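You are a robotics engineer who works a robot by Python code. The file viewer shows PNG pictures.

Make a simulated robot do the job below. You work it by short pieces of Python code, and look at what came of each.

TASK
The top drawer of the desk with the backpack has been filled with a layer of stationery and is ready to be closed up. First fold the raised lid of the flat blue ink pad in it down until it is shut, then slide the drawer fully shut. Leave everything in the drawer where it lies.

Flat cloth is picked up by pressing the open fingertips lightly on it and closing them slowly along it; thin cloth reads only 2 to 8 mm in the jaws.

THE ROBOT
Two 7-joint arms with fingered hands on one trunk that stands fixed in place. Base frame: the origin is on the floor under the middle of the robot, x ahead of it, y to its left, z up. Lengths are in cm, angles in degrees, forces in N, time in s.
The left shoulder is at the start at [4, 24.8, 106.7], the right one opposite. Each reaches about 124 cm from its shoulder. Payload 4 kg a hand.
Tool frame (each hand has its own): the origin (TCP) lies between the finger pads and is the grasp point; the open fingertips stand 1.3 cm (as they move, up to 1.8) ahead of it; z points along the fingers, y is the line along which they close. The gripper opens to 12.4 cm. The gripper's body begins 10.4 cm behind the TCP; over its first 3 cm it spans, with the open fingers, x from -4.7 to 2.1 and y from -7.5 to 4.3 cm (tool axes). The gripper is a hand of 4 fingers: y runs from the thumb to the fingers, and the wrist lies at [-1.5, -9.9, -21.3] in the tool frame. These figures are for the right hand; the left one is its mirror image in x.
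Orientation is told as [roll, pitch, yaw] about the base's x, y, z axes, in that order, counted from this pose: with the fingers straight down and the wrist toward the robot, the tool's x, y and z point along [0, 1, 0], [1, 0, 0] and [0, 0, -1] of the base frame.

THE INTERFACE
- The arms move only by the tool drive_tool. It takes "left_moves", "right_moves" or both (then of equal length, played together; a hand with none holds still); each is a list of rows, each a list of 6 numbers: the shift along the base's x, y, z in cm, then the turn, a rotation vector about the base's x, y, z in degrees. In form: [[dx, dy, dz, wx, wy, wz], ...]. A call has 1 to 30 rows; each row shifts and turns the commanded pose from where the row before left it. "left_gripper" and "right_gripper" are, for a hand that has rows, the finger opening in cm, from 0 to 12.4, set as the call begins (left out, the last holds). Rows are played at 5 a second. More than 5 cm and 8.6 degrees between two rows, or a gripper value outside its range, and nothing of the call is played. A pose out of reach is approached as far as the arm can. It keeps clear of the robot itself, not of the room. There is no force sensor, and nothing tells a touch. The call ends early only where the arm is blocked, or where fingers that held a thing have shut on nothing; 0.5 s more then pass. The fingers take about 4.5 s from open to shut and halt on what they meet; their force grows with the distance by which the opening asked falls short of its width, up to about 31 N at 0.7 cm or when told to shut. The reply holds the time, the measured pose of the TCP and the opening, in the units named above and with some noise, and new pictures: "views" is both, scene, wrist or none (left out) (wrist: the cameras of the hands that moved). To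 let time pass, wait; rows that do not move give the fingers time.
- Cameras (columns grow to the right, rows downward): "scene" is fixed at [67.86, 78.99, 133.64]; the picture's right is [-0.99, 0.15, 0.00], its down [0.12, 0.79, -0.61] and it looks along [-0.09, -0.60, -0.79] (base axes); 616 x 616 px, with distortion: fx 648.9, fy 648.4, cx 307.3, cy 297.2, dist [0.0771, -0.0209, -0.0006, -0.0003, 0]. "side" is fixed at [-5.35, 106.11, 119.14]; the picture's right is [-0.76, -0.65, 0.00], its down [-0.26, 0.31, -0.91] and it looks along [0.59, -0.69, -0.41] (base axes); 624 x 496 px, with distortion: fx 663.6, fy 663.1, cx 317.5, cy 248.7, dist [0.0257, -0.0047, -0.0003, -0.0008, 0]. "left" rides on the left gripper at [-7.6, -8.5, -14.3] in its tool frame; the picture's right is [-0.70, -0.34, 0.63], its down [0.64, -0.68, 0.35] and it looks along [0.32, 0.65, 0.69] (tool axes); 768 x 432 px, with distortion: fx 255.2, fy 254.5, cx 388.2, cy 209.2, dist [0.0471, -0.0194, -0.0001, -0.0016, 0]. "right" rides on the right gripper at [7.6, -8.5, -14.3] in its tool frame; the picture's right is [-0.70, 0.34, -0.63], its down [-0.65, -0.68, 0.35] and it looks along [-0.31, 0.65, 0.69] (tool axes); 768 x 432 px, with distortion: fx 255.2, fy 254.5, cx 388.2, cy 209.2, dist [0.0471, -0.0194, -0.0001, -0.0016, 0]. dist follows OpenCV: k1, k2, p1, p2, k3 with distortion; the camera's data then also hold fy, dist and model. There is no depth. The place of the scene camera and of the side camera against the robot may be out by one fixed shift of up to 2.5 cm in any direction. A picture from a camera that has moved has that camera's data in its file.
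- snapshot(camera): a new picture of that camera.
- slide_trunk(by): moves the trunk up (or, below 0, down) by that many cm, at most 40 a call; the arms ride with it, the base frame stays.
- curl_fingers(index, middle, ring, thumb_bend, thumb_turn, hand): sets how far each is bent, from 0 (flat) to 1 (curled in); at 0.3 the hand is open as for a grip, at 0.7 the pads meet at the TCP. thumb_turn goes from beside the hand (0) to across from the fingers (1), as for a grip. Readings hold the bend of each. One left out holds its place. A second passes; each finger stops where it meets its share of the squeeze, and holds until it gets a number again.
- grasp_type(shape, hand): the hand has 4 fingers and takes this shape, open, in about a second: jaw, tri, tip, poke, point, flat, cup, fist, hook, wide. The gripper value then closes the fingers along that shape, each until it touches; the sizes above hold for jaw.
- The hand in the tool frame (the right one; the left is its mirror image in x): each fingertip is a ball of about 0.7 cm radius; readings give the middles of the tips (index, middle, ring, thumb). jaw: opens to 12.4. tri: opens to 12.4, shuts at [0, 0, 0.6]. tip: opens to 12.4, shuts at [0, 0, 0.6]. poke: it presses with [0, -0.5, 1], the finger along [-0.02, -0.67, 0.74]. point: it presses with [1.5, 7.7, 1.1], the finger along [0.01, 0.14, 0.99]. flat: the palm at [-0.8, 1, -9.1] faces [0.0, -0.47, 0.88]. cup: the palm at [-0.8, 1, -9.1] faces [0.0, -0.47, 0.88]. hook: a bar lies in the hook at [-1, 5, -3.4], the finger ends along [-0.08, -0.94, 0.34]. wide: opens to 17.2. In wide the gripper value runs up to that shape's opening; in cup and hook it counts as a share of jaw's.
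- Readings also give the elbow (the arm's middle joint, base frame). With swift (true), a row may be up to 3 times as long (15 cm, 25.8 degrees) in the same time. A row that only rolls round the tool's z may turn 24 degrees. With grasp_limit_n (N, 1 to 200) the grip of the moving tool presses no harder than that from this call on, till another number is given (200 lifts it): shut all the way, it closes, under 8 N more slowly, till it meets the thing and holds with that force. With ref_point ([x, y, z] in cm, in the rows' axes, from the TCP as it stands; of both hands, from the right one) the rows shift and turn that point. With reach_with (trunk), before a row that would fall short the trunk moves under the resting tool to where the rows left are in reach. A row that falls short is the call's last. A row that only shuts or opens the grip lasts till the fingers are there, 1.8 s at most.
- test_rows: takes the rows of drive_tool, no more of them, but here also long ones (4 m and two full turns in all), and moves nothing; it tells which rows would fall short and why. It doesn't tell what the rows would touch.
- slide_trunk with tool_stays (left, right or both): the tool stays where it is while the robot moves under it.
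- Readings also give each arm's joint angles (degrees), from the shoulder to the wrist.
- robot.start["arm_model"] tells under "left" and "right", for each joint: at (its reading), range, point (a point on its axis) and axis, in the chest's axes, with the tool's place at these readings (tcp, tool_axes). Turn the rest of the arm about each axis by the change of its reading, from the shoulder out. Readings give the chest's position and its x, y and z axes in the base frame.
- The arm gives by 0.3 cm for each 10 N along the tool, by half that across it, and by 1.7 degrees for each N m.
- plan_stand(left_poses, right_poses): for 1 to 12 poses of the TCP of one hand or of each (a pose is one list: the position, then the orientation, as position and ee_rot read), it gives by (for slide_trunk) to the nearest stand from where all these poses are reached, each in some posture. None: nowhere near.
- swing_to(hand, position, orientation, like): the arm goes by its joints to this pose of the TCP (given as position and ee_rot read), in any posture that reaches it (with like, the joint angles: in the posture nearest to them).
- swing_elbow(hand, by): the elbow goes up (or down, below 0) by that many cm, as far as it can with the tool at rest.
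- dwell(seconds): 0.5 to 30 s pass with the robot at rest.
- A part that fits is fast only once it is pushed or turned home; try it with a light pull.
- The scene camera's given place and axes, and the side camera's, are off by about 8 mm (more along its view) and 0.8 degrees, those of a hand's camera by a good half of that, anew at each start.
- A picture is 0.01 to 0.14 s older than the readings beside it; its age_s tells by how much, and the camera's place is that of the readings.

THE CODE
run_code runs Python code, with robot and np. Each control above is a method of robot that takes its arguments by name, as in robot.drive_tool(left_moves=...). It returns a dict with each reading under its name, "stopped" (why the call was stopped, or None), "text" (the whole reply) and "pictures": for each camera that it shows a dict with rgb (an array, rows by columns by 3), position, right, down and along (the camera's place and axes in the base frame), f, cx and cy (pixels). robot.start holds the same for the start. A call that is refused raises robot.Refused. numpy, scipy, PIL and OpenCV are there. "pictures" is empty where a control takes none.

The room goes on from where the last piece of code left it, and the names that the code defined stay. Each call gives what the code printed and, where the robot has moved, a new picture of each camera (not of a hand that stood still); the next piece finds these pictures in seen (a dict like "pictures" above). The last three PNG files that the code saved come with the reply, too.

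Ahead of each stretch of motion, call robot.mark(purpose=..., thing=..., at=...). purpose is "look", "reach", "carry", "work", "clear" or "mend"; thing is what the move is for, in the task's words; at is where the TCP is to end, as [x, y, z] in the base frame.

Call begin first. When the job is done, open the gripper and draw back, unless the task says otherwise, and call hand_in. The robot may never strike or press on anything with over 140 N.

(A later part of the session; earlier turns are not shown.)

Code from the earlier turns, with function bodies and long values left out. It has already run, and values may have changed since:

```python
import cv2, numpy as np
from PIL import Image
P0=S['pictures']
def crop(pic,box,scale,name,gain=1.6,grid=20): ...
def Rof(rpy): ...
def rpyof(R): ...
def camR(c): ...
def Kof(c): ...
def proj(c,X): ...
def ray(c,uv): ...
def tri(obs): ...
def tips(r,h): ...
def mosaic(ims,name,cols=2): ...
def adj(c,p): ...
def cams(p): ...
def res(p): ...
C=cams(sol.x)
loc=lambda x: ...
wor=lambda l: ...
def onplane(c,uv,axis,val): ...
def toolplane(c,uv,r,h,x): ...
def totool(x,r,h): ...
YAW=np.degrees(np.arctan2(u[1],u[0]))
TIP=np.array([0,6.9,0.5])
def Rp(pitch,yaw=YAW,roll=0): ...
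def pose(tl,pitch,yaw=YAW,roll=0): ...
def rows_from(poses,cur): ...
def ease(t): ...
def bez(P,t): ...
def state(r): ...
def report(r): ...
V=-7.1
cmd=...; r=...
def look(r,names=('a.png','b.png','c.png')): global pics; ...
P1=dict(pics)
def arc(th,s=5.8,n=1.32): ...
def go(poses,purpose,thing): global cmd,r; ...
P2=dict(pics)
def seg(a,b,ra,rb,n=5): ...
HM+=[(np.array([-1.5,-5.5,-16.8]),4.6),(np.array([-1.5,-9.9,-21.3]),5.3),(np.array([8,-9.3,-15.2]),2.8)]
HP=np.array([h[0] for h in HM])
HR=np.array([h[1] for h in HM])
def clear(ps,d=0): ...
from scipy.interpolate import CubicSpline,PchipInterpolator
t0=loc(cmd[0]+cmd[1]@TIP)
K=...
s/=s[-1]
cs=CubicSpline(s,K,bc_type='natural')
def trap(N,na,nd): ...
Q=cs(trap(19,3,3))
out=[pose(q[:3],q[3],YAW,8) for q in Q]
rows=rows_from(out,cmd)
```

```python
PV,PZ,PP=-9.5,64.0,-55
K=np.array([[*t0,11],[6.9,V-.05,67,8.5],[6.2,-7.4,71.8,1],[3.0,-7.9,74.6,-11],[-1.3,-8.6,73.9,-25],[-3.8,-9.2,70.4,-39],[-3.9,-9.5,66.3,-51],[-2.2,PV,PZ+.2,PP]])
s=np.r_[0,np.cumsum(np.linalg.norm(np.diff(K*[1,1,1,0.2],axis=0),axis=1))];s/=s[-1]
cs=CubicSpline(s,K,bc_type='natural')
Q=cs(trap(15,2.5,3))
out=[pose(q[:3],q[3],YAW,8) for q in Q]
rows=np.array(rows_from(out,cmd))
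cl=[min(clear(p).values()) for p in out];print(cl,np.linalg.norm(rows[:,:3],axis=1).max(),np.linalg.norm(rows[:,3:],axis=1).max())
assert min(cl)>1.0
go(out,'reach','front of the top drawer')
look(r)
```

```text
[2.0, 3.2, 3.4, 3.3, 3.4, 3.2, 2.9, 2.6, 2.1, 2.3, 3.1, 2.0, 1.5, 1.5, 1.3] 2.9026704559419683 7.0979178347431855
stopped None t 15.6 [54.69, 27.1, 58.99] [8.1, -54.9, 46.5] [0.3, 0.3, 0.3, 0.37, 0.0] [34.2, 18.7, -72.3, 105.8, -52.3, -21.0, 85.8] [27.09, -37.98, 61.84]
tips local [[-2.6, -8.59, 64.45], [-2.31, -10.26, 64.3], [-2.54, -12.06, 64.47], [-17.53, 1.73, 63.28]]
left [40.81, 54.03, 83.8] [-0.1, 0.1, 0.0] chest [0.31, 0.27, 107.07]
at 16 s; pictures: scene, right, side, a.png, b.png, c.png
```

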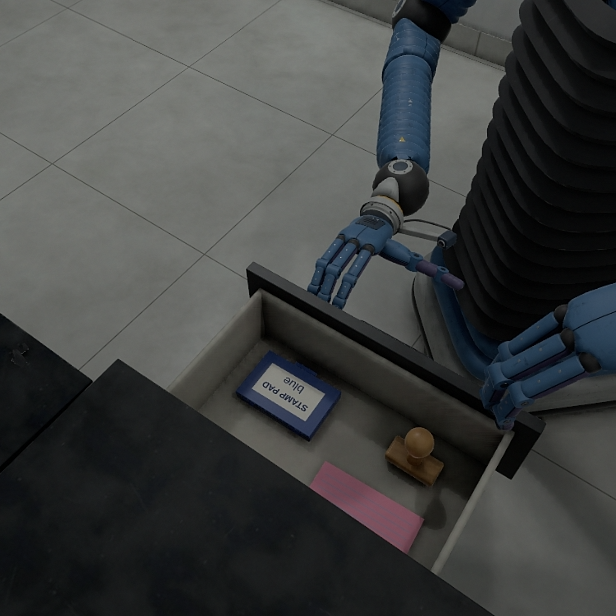

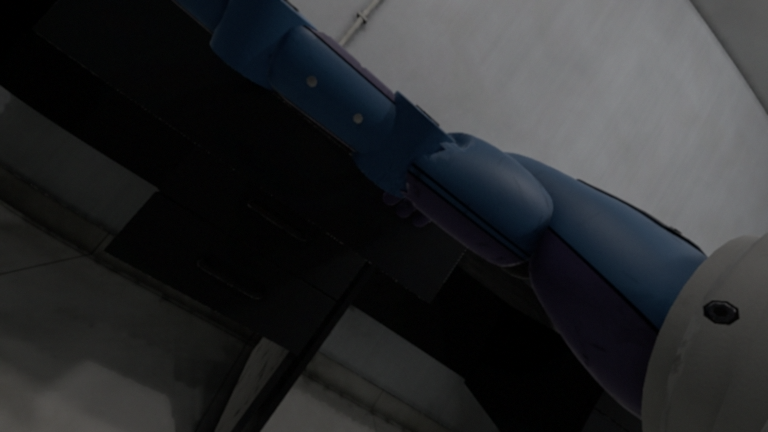

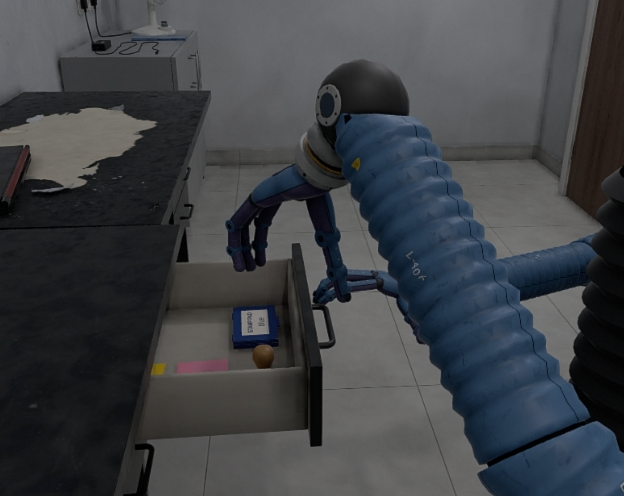

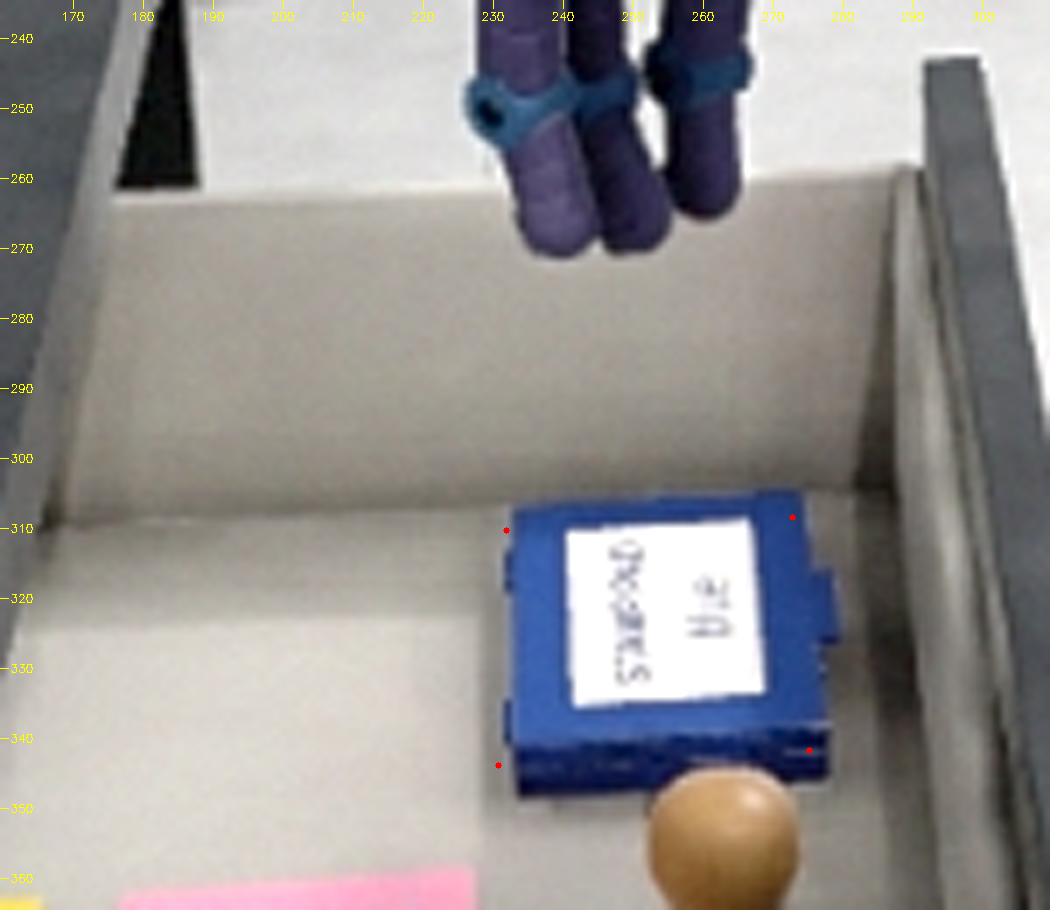

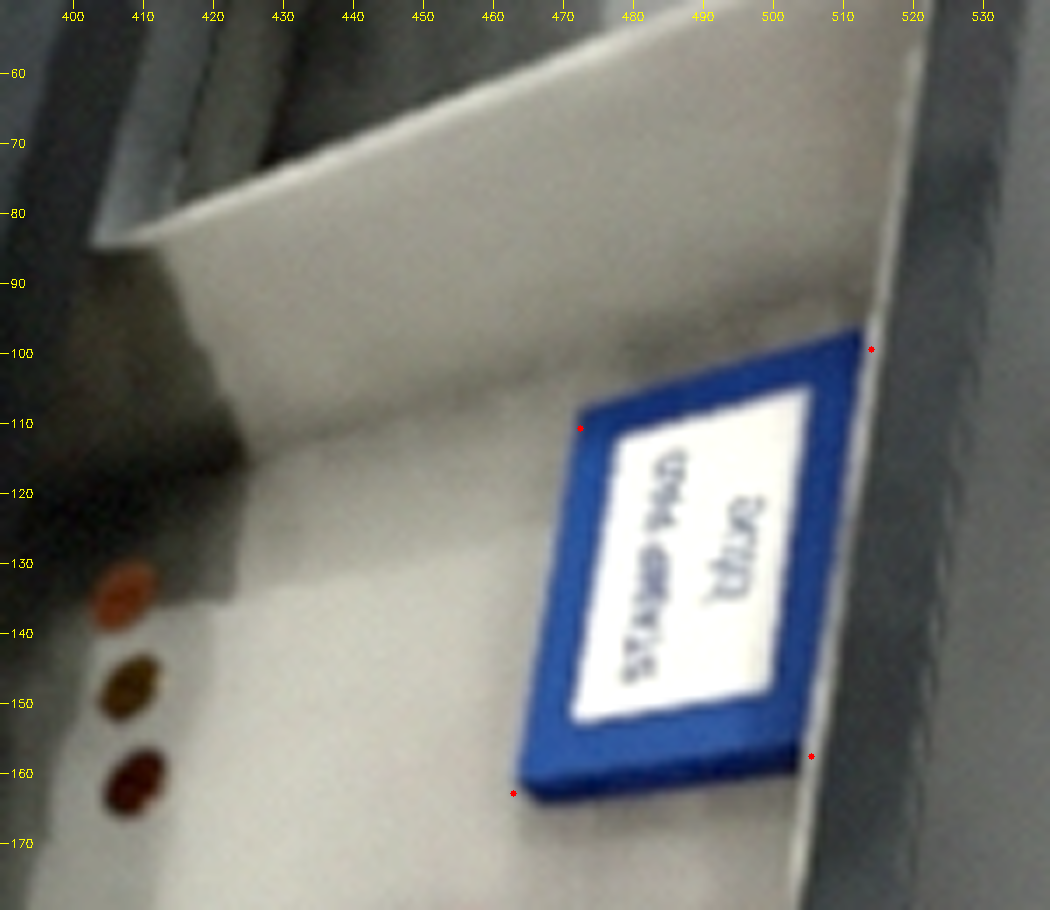

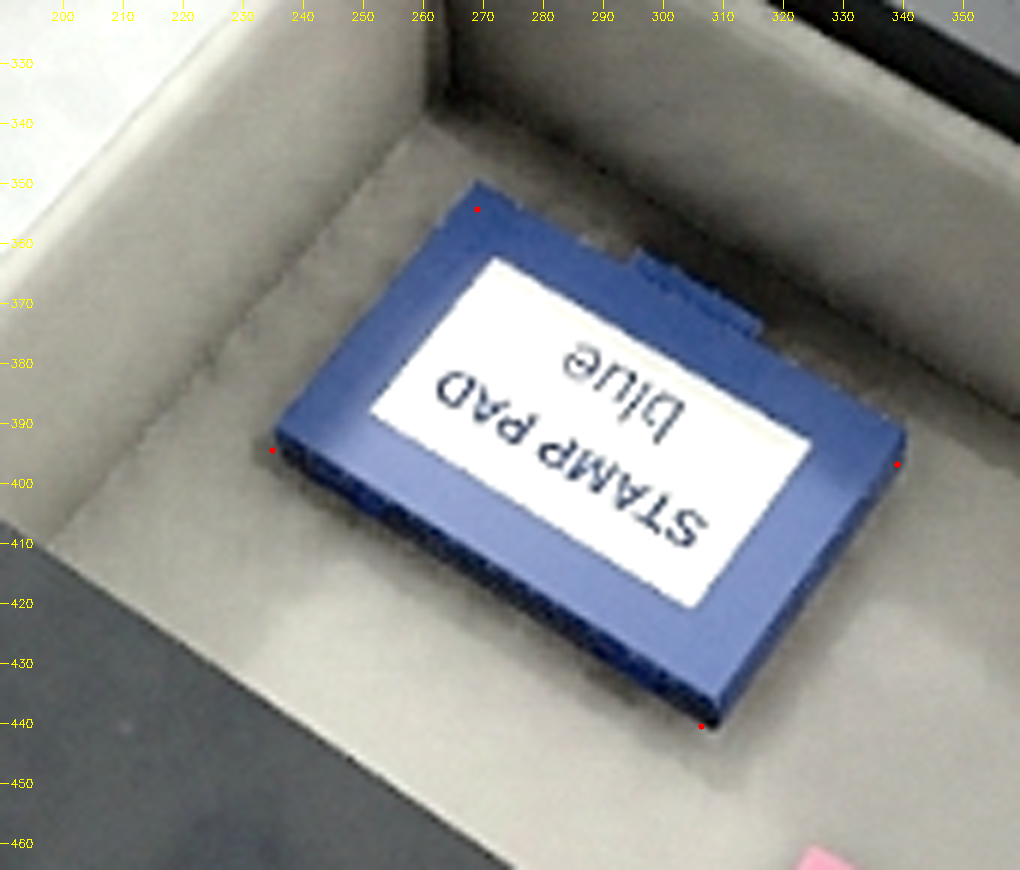

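```python
P3=dict(pics);r3=r
def avg(c,n=6):
    ps=[robot.snapshot(camera=c)['pictures'][c] for _ in range(n)]
    d=dict(ps[-1]);d['rgb']=np.mean([p['rgb'].astype(np.float32) for p in ps],axis=0);return d
A3=avg('right')
crop(A3,(0,0,560,432),2.4,'a.png',gain=9,grid=20)
im=crop(A3,(80,150,480,432),3,None,gain=9,grid=20)
for l in [(30,19.1,32.6),(30,-19.1,32.6),(30,-19.1,45.4),(27,5.5,39.5),(27,-5.5,39.5),(27,5.5,52.6),(27,-5.5,52.6),(0,-19.1,58.55)]:
    p=proj(A3,wor(l))[0];print(l,p.round(1));cv2.circle(im,(int((p[0]-80+.5)*3),int((p[1]-150+.5)*3)),3,(255,0,0),-1)
Image.fromarray(im).save('b.png')
```

```text
(30, 19.1, 32.6) [108.5 251.6]
(30, -19.1, 32.6) [302.4 355.9]
(30, -19.1, 45.4) [341.1 301.6]
(27, 5.5, 39.5) [204.5 265.4]
(27, -5.5, 39.5) [261.4 297.7]
(27, 5.5, 52.6) [254.2 204.7]
(27, -5.5, 52.6) [306.5 239. ]
(0, -19.1, 58.55) [435.9 306.2]
at 16 s; pictures: a.png, b.png
```

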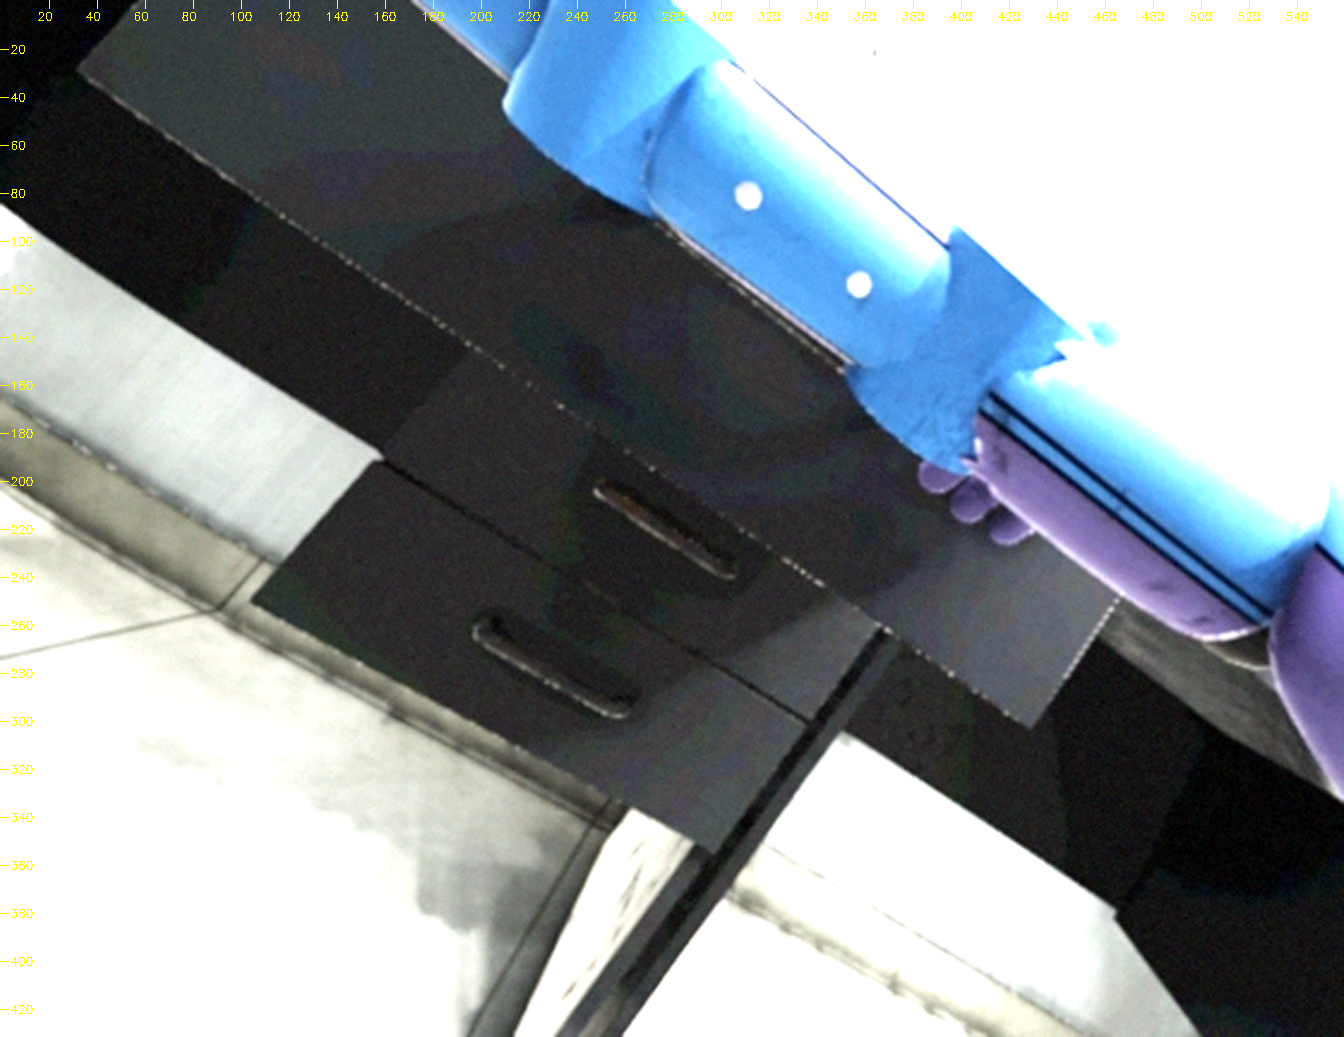

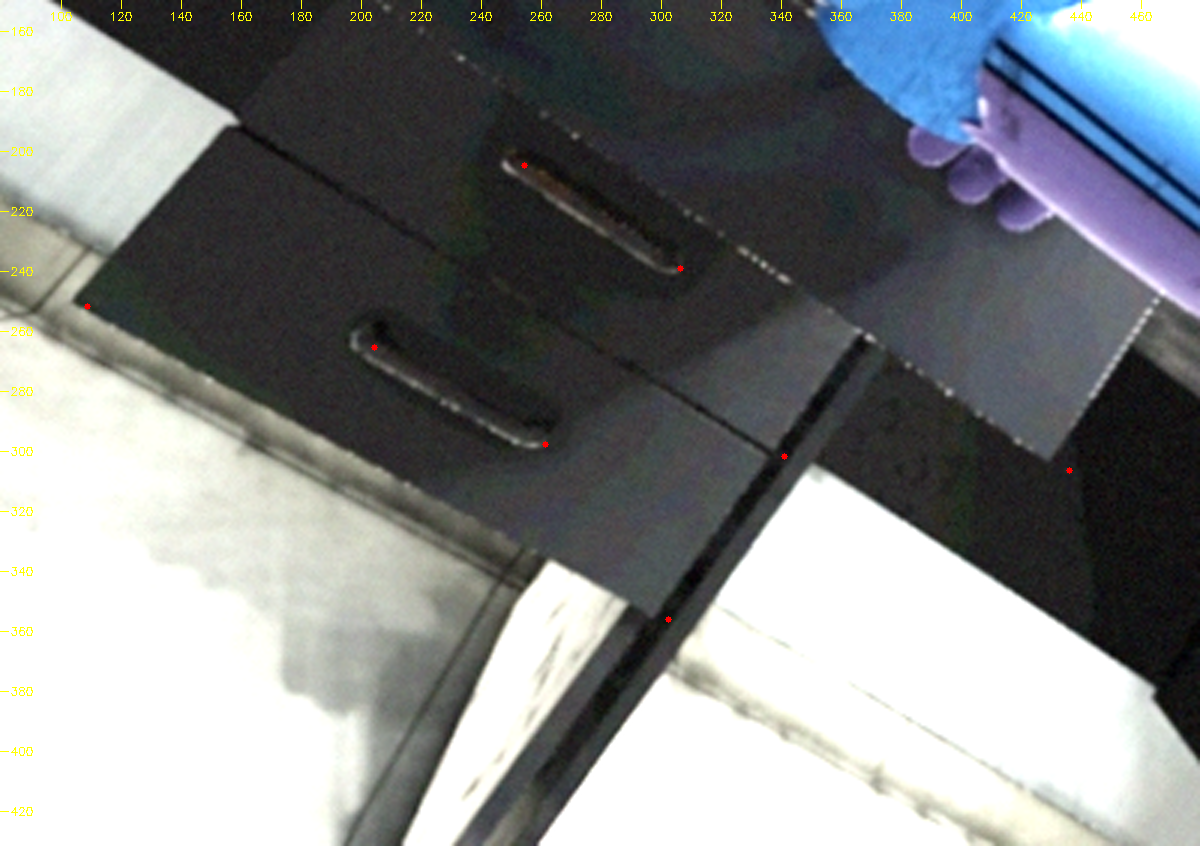

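```python
w=np.r_[.45,.5,.5,.55,.7,.9,1.1,[1.3]*17,1.15,1.0,.8,.6,.45,.3]
us=-2.2+np.cumsum(w)*(28.2+2.2)/w.sum();print(len(us),us.round(1))
go([pose([a,PV,PZ+max(0,.2-.1*(k+1))],PP,YAW,8) for k,a in enumerate(us)],'work','top drawer')
A4=avg('right')
crop(A4,(0,0,768,432),1.8,'a.png',gain=6,grid=40)
crop(robot.snapshot(camera='side')['pictures']['side'],(100,220,340,496),4,'b.png',gain=2.5,grid=20)
crop(robot.snapshot(camera='left')['pictures']['left'],(300,0,600,330),3,'c.png',gain=2.5,grid=20)
```

```text
30 [-1.8 -1.3 -0.8 -0.2  0.4  1.3  2.4  3.7  4.9  6.2  7.5  8.7 10.  11.3
 12.6 13.8 15.1 16.4 17.6 18.9 20.2 21.5 22.7 24.  25.1 26.1 26.9 27.5
 27.9 28.2]
stopped None t 22.1 [75.92, 49.24, 58.57] [8.2, -55.0, 46.3] [0.3, 0.31, 0.3, 0.37, 0.0] [58.5, -9.2, -84.1, 57.1, -81.2, -20.6, 137.1] [43.25, -13.04, 74.41]
tips local [[28.06, -8.63, 64.04], [28.15, -10.32, 63.7], [28.18, -12.01, 64.04], [13.16, 1.72, 62.86]]
left [40.8, 54.03, 83.78] [-0.1, 0.1, 0.0] chest [0.45, 0.5, 107.07]
at 22 s; pictures: scene, right, side, a.png, b.png, c.png
```

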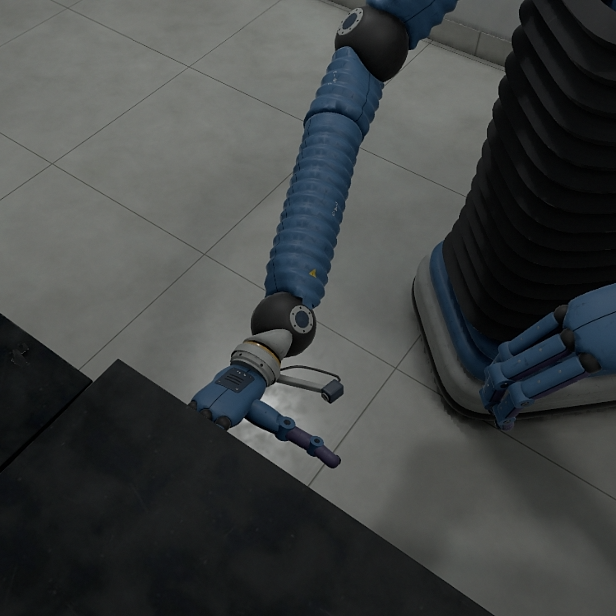

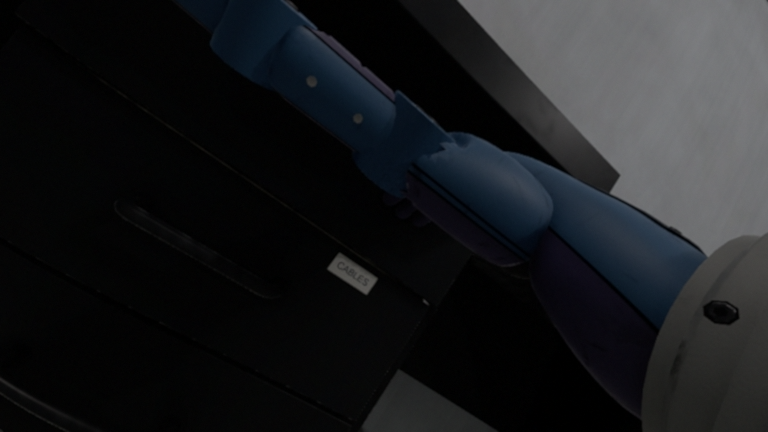

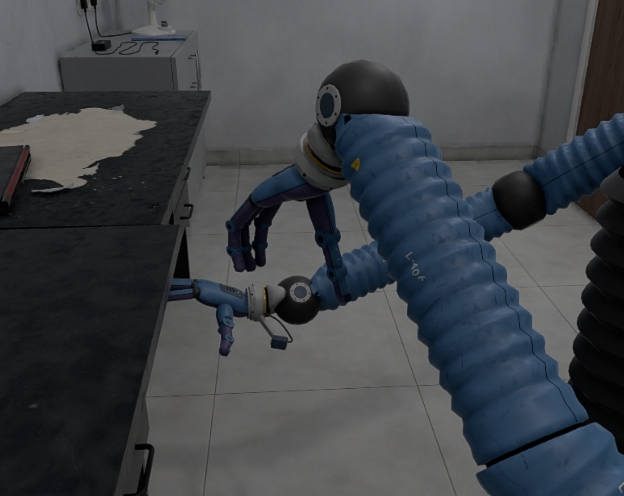

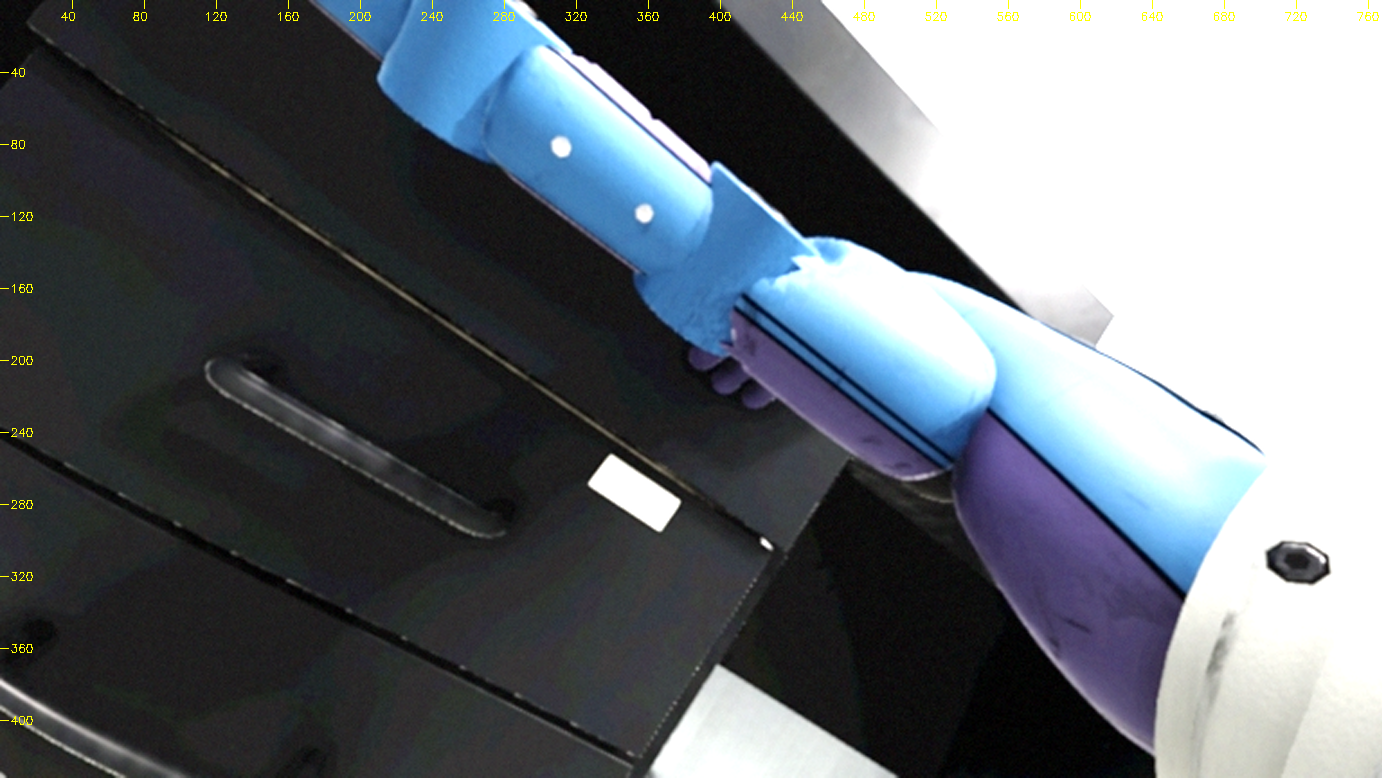

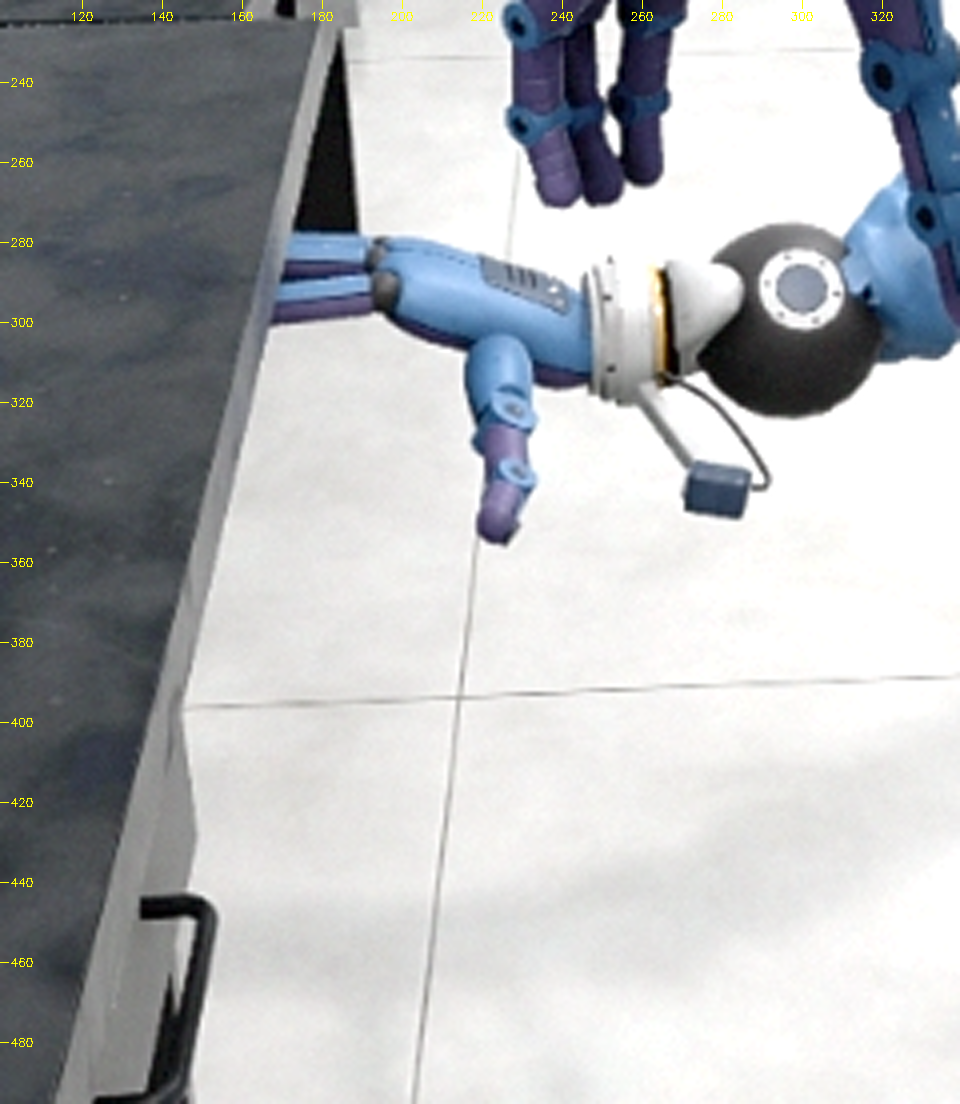

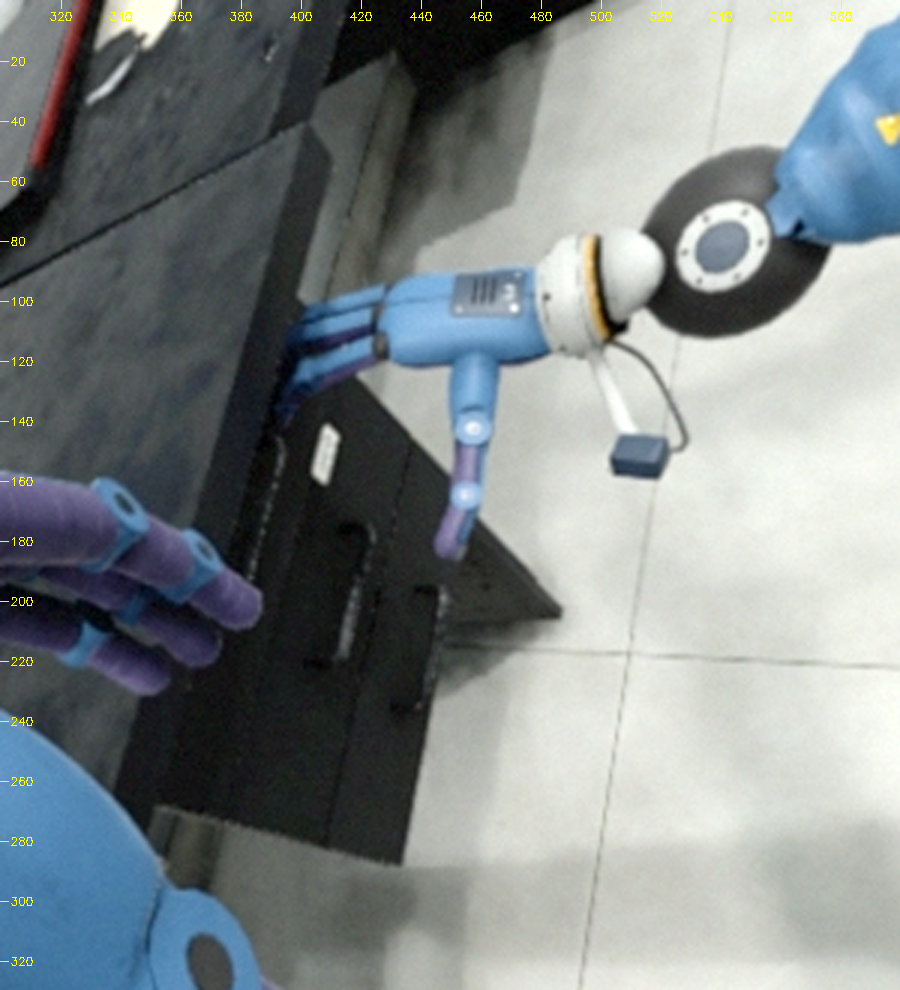

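```python
go([pose([a,PV,PZ],PP,YAW,8) for a in (28.6,29.0,29.3,29.55,29.7)],'work','top drawer')
A5=avg('right')
crop(A5,(0,0,768,432),1.8,'a.png',gain=8,grid=40)
mosaic([crop(A,b,6,None,gain=14,grid=20) for A in (A4,A5) for b in [(0,0,100,90),(380,255,480,345)]],'b.png')
```

```text
stopped None t 23.6 [76.7, 50.06, 58.73] [8.1, -56.0, 46.3] [0.31, 0.32, 0.31, 0.37, 0.0] [59.7, -10.8, -85.4, 53.7, -85.6, -21.7, 143.3] [43.43, -11.75, 75.37]
tips local [[29.04, -8.59, 64.03], [29.13, -10.22, 63.9], [29.08, -11.93, 64.12], [14.23, 1.74, 62.82]]
left [40.78, 54.02, 83.8] [-0.1, 0.1, 0.0] chest [0.38, 0.45, 107.18]
at 24 s; pictures: scene, right, side, a.png, b.png
```

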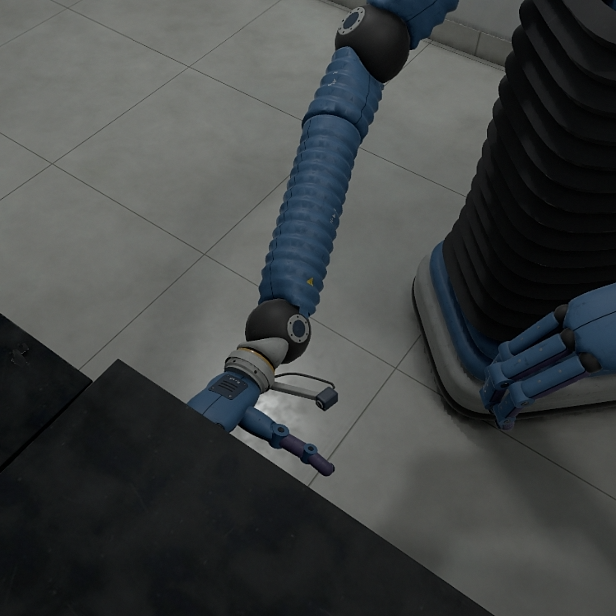

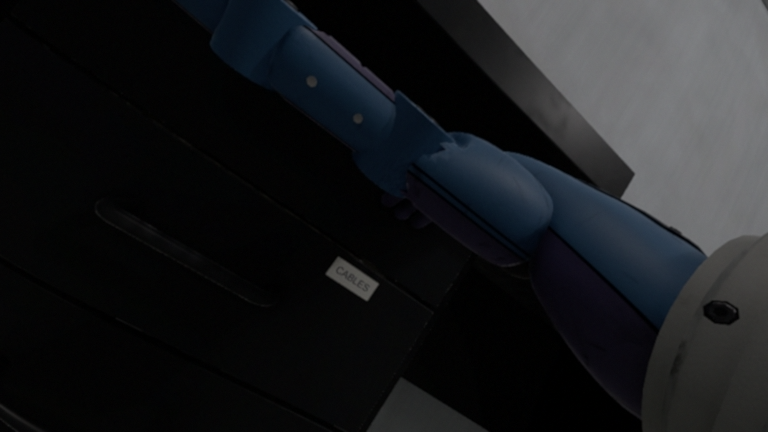

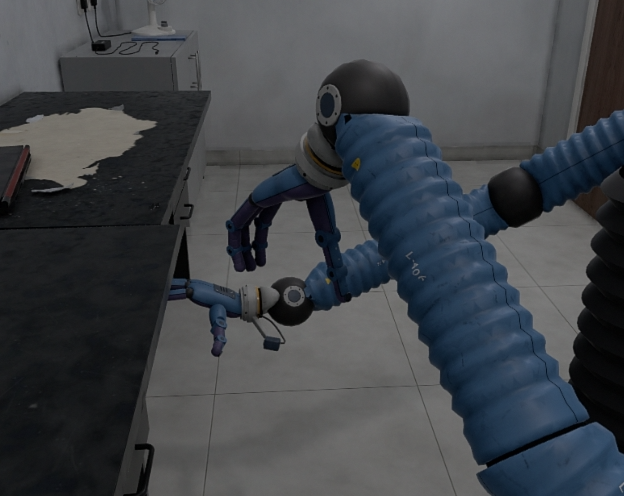

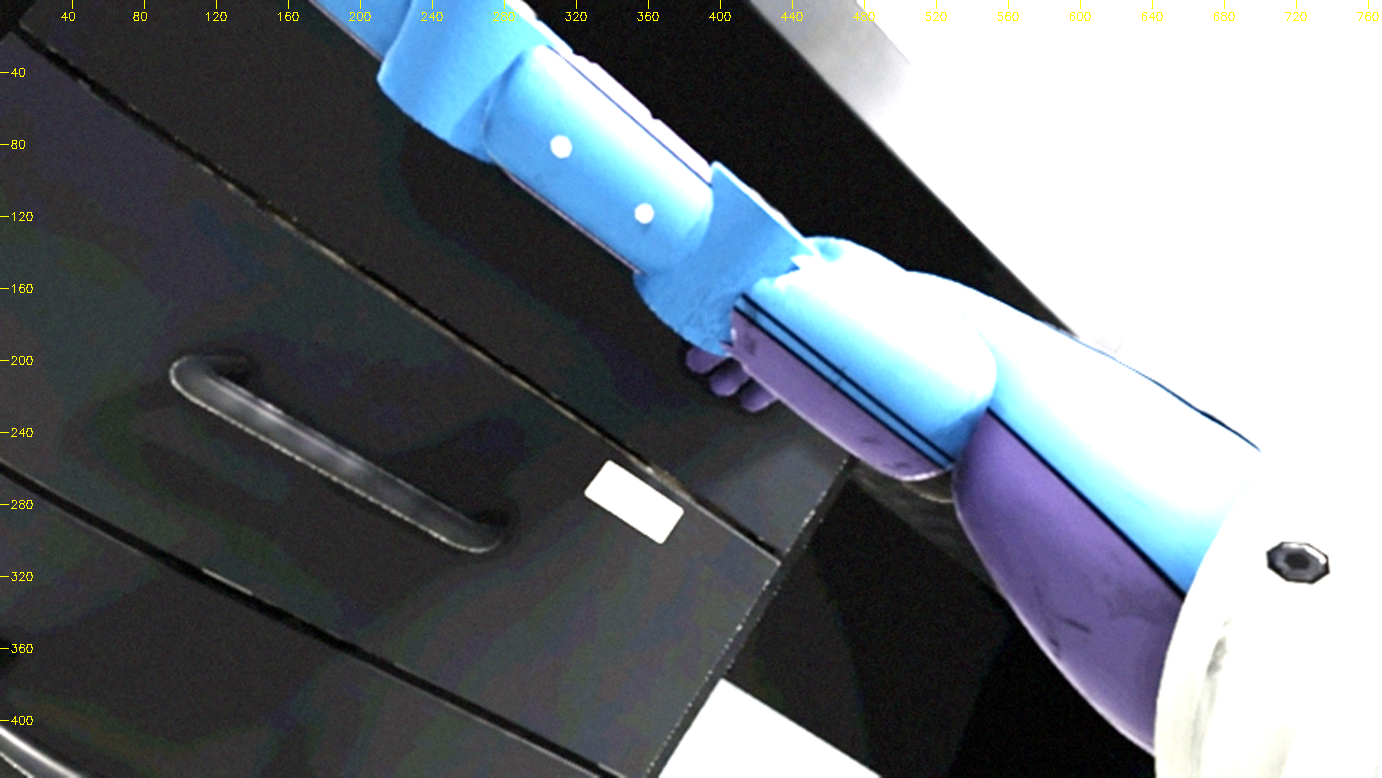

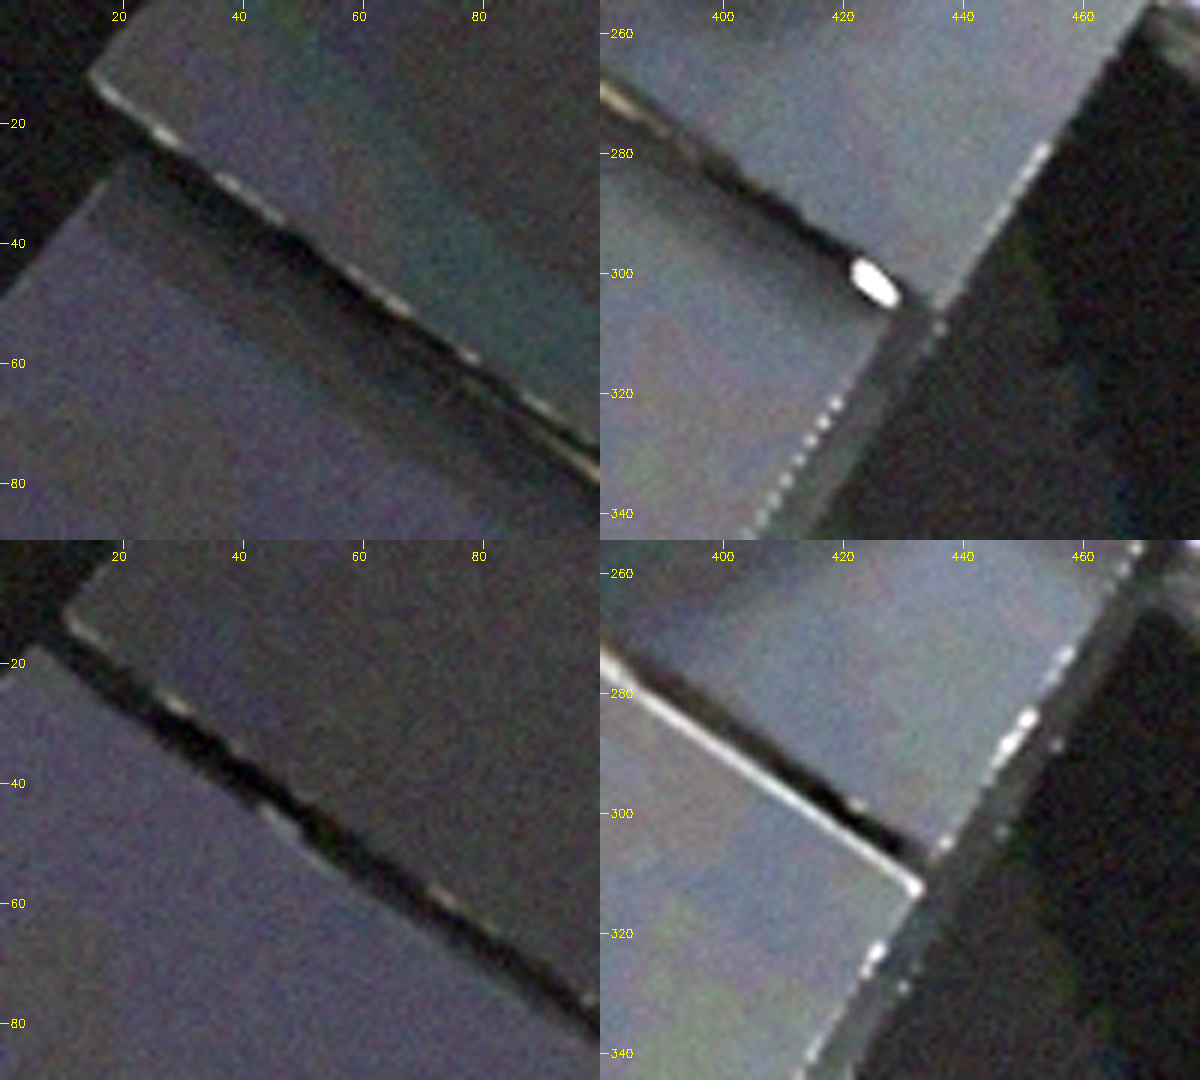

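```python
go([pose([29.7-19.7*ease(k/9),PV,PZ],PP,YAW,8) for k in range(1,10)],'clear','top drawer')
A6=avg('right')
crop(A6,(0,0,768,432),1.8,'a.png',gain=8,grid=40)
bs=[]
for l in [(30,19.1,58.4),(30,-19.1,58.4)]:
    p=proj(A6,wor(l))[0].astype(int);bs.append((p[0]-45,p[1]-45,p[0]+45,p[1]+45))
mosaic([crop(A6,b,7,None,gain=12,grid=20) for b in bs],'b.png')
crop(avg('left'),(300,0,600,330),3,'c.png',gain=4,grid=20)
```

```text
stopped None t 25.8 [63.44, 35.99, 58.53] [8.1, -55.1, 46.2] [0.3, 0.3, 0.3, 0.37, 0.0] [54.2, 10.2, -88.8, 89.7, -60.1, -30.2, 112.0] [41.53, -30.46, 70.55]
tips local [[9.85, -8.78, 64.01], [10.12, -10.44, 63.87], [9.95, -12.18, 64.06], [-5.01, 1.62, 62.79]]
left [40.8, 54.05, 83.77] [-0.1, 0.1, 0.0] chest [0.43, 0.47, 107.23]
at 26 s; pictures: scene, right, side, a.png, b.png, c.png
```

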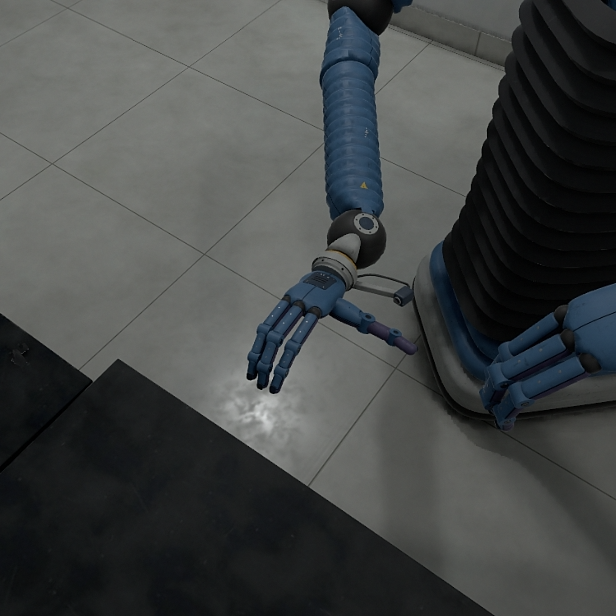

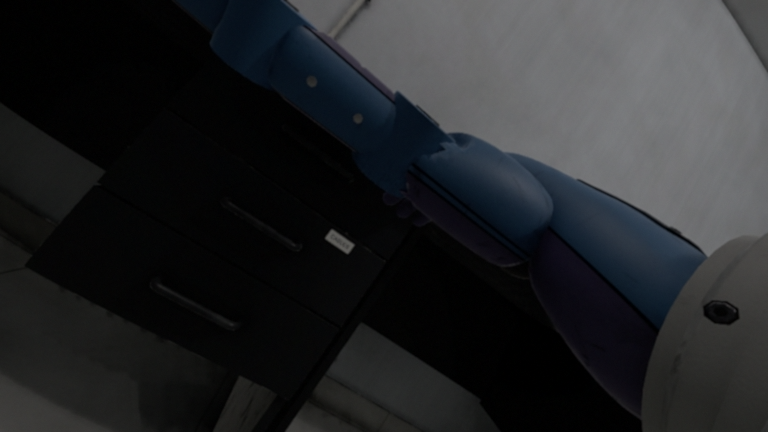

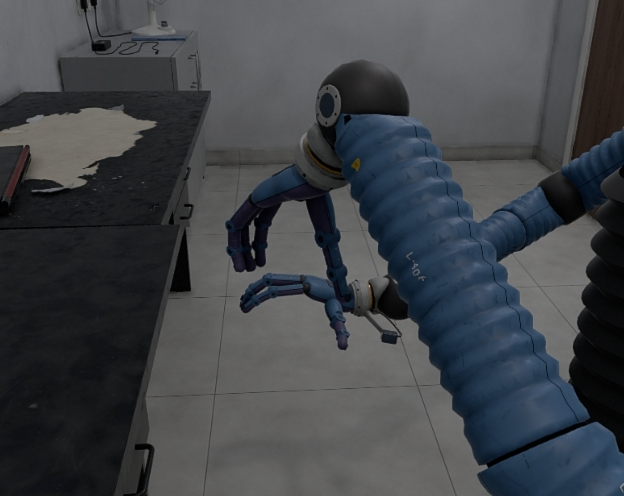

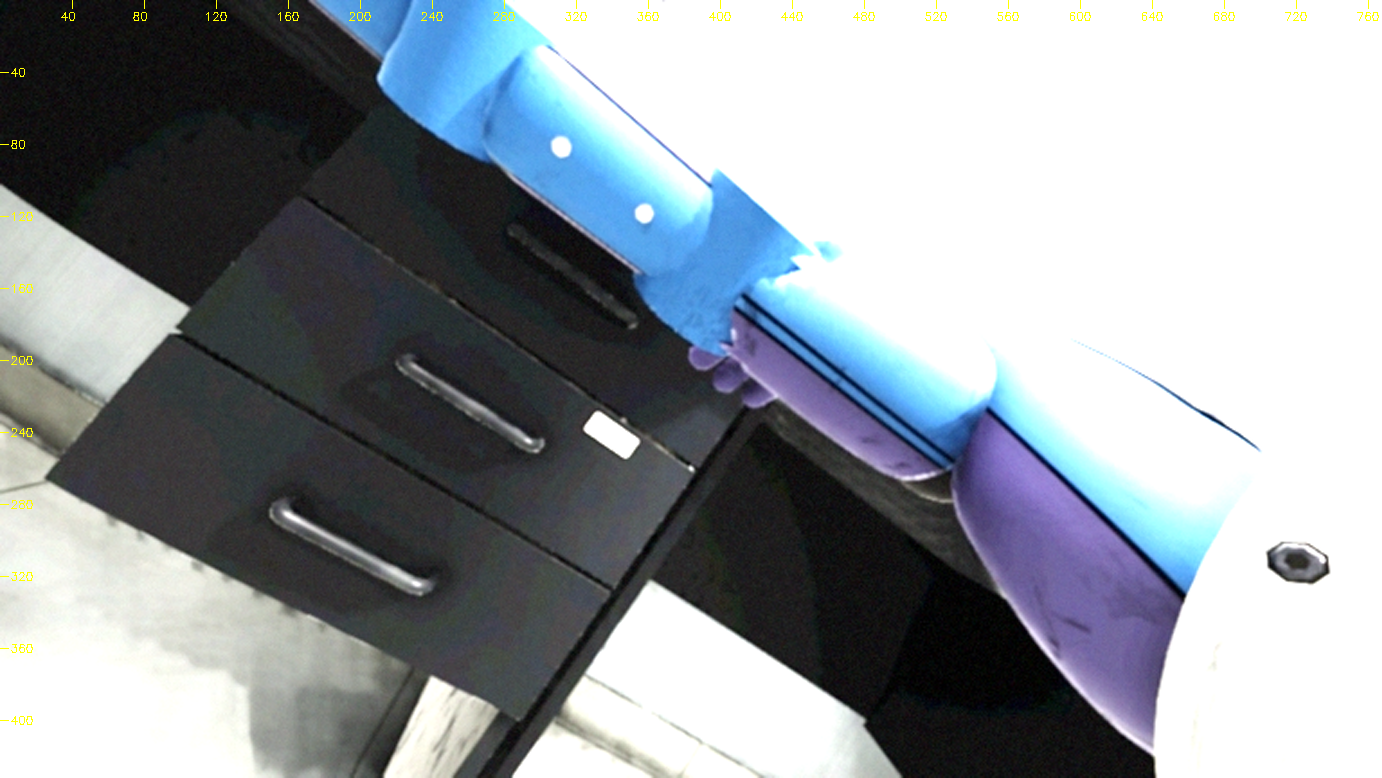

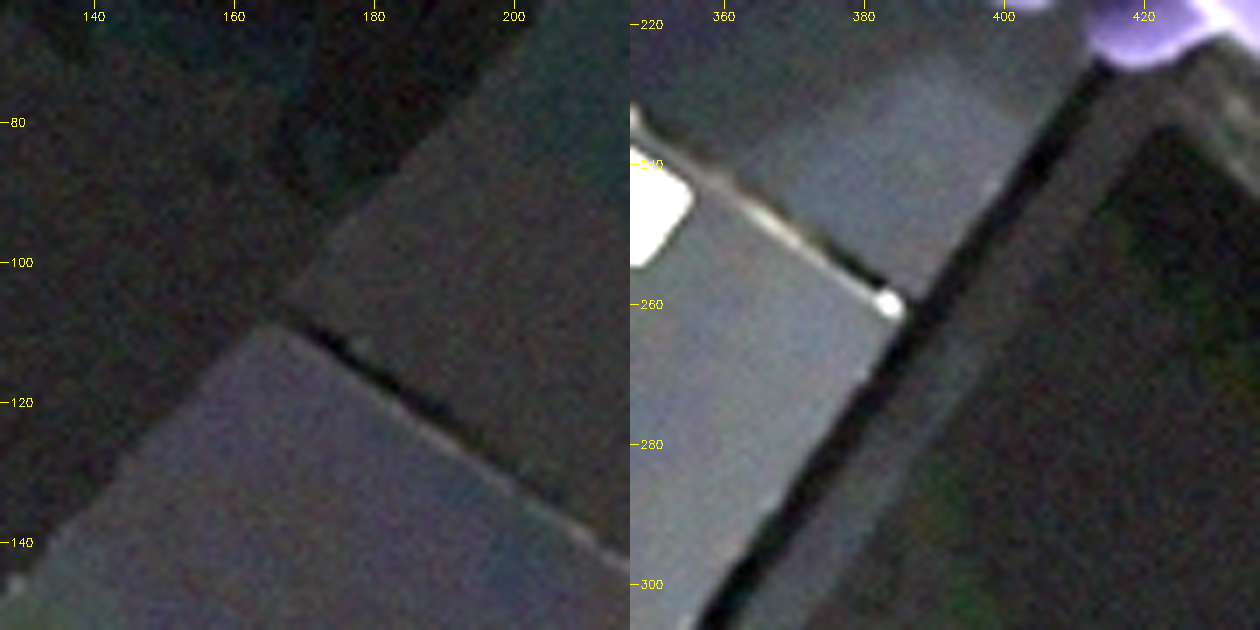

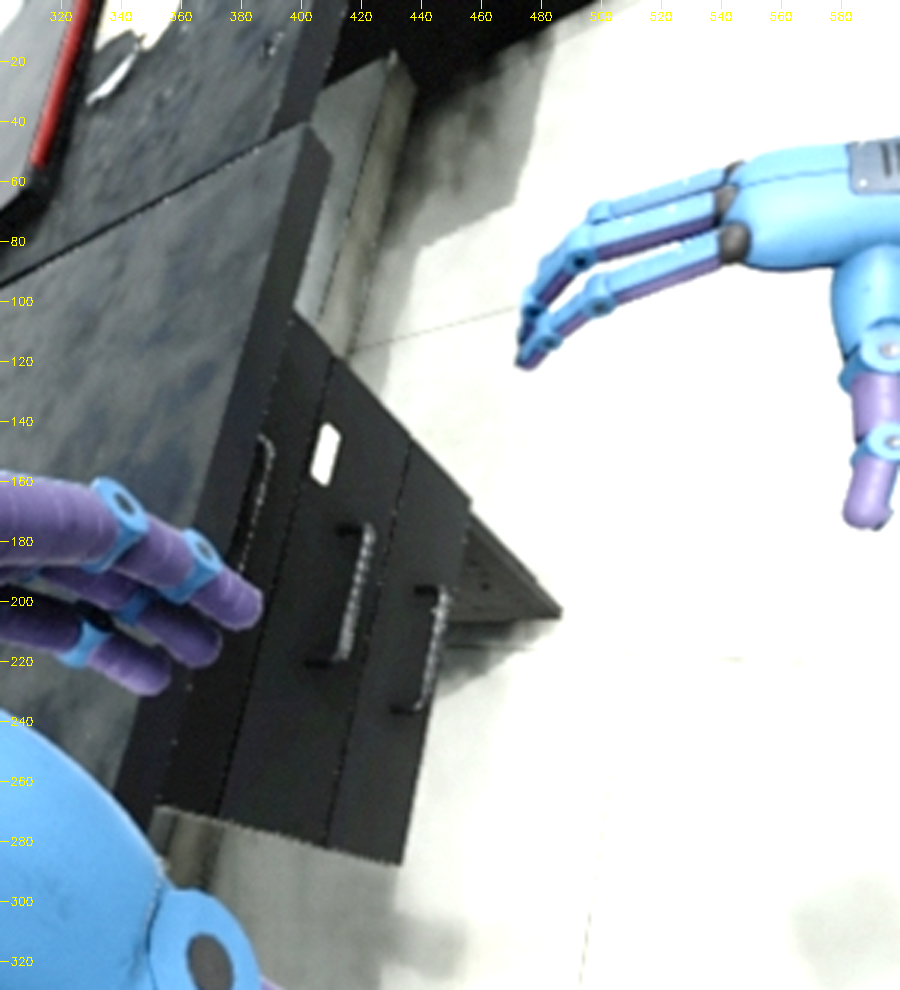

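Request:
hand_in()

```text
Handed in.
```

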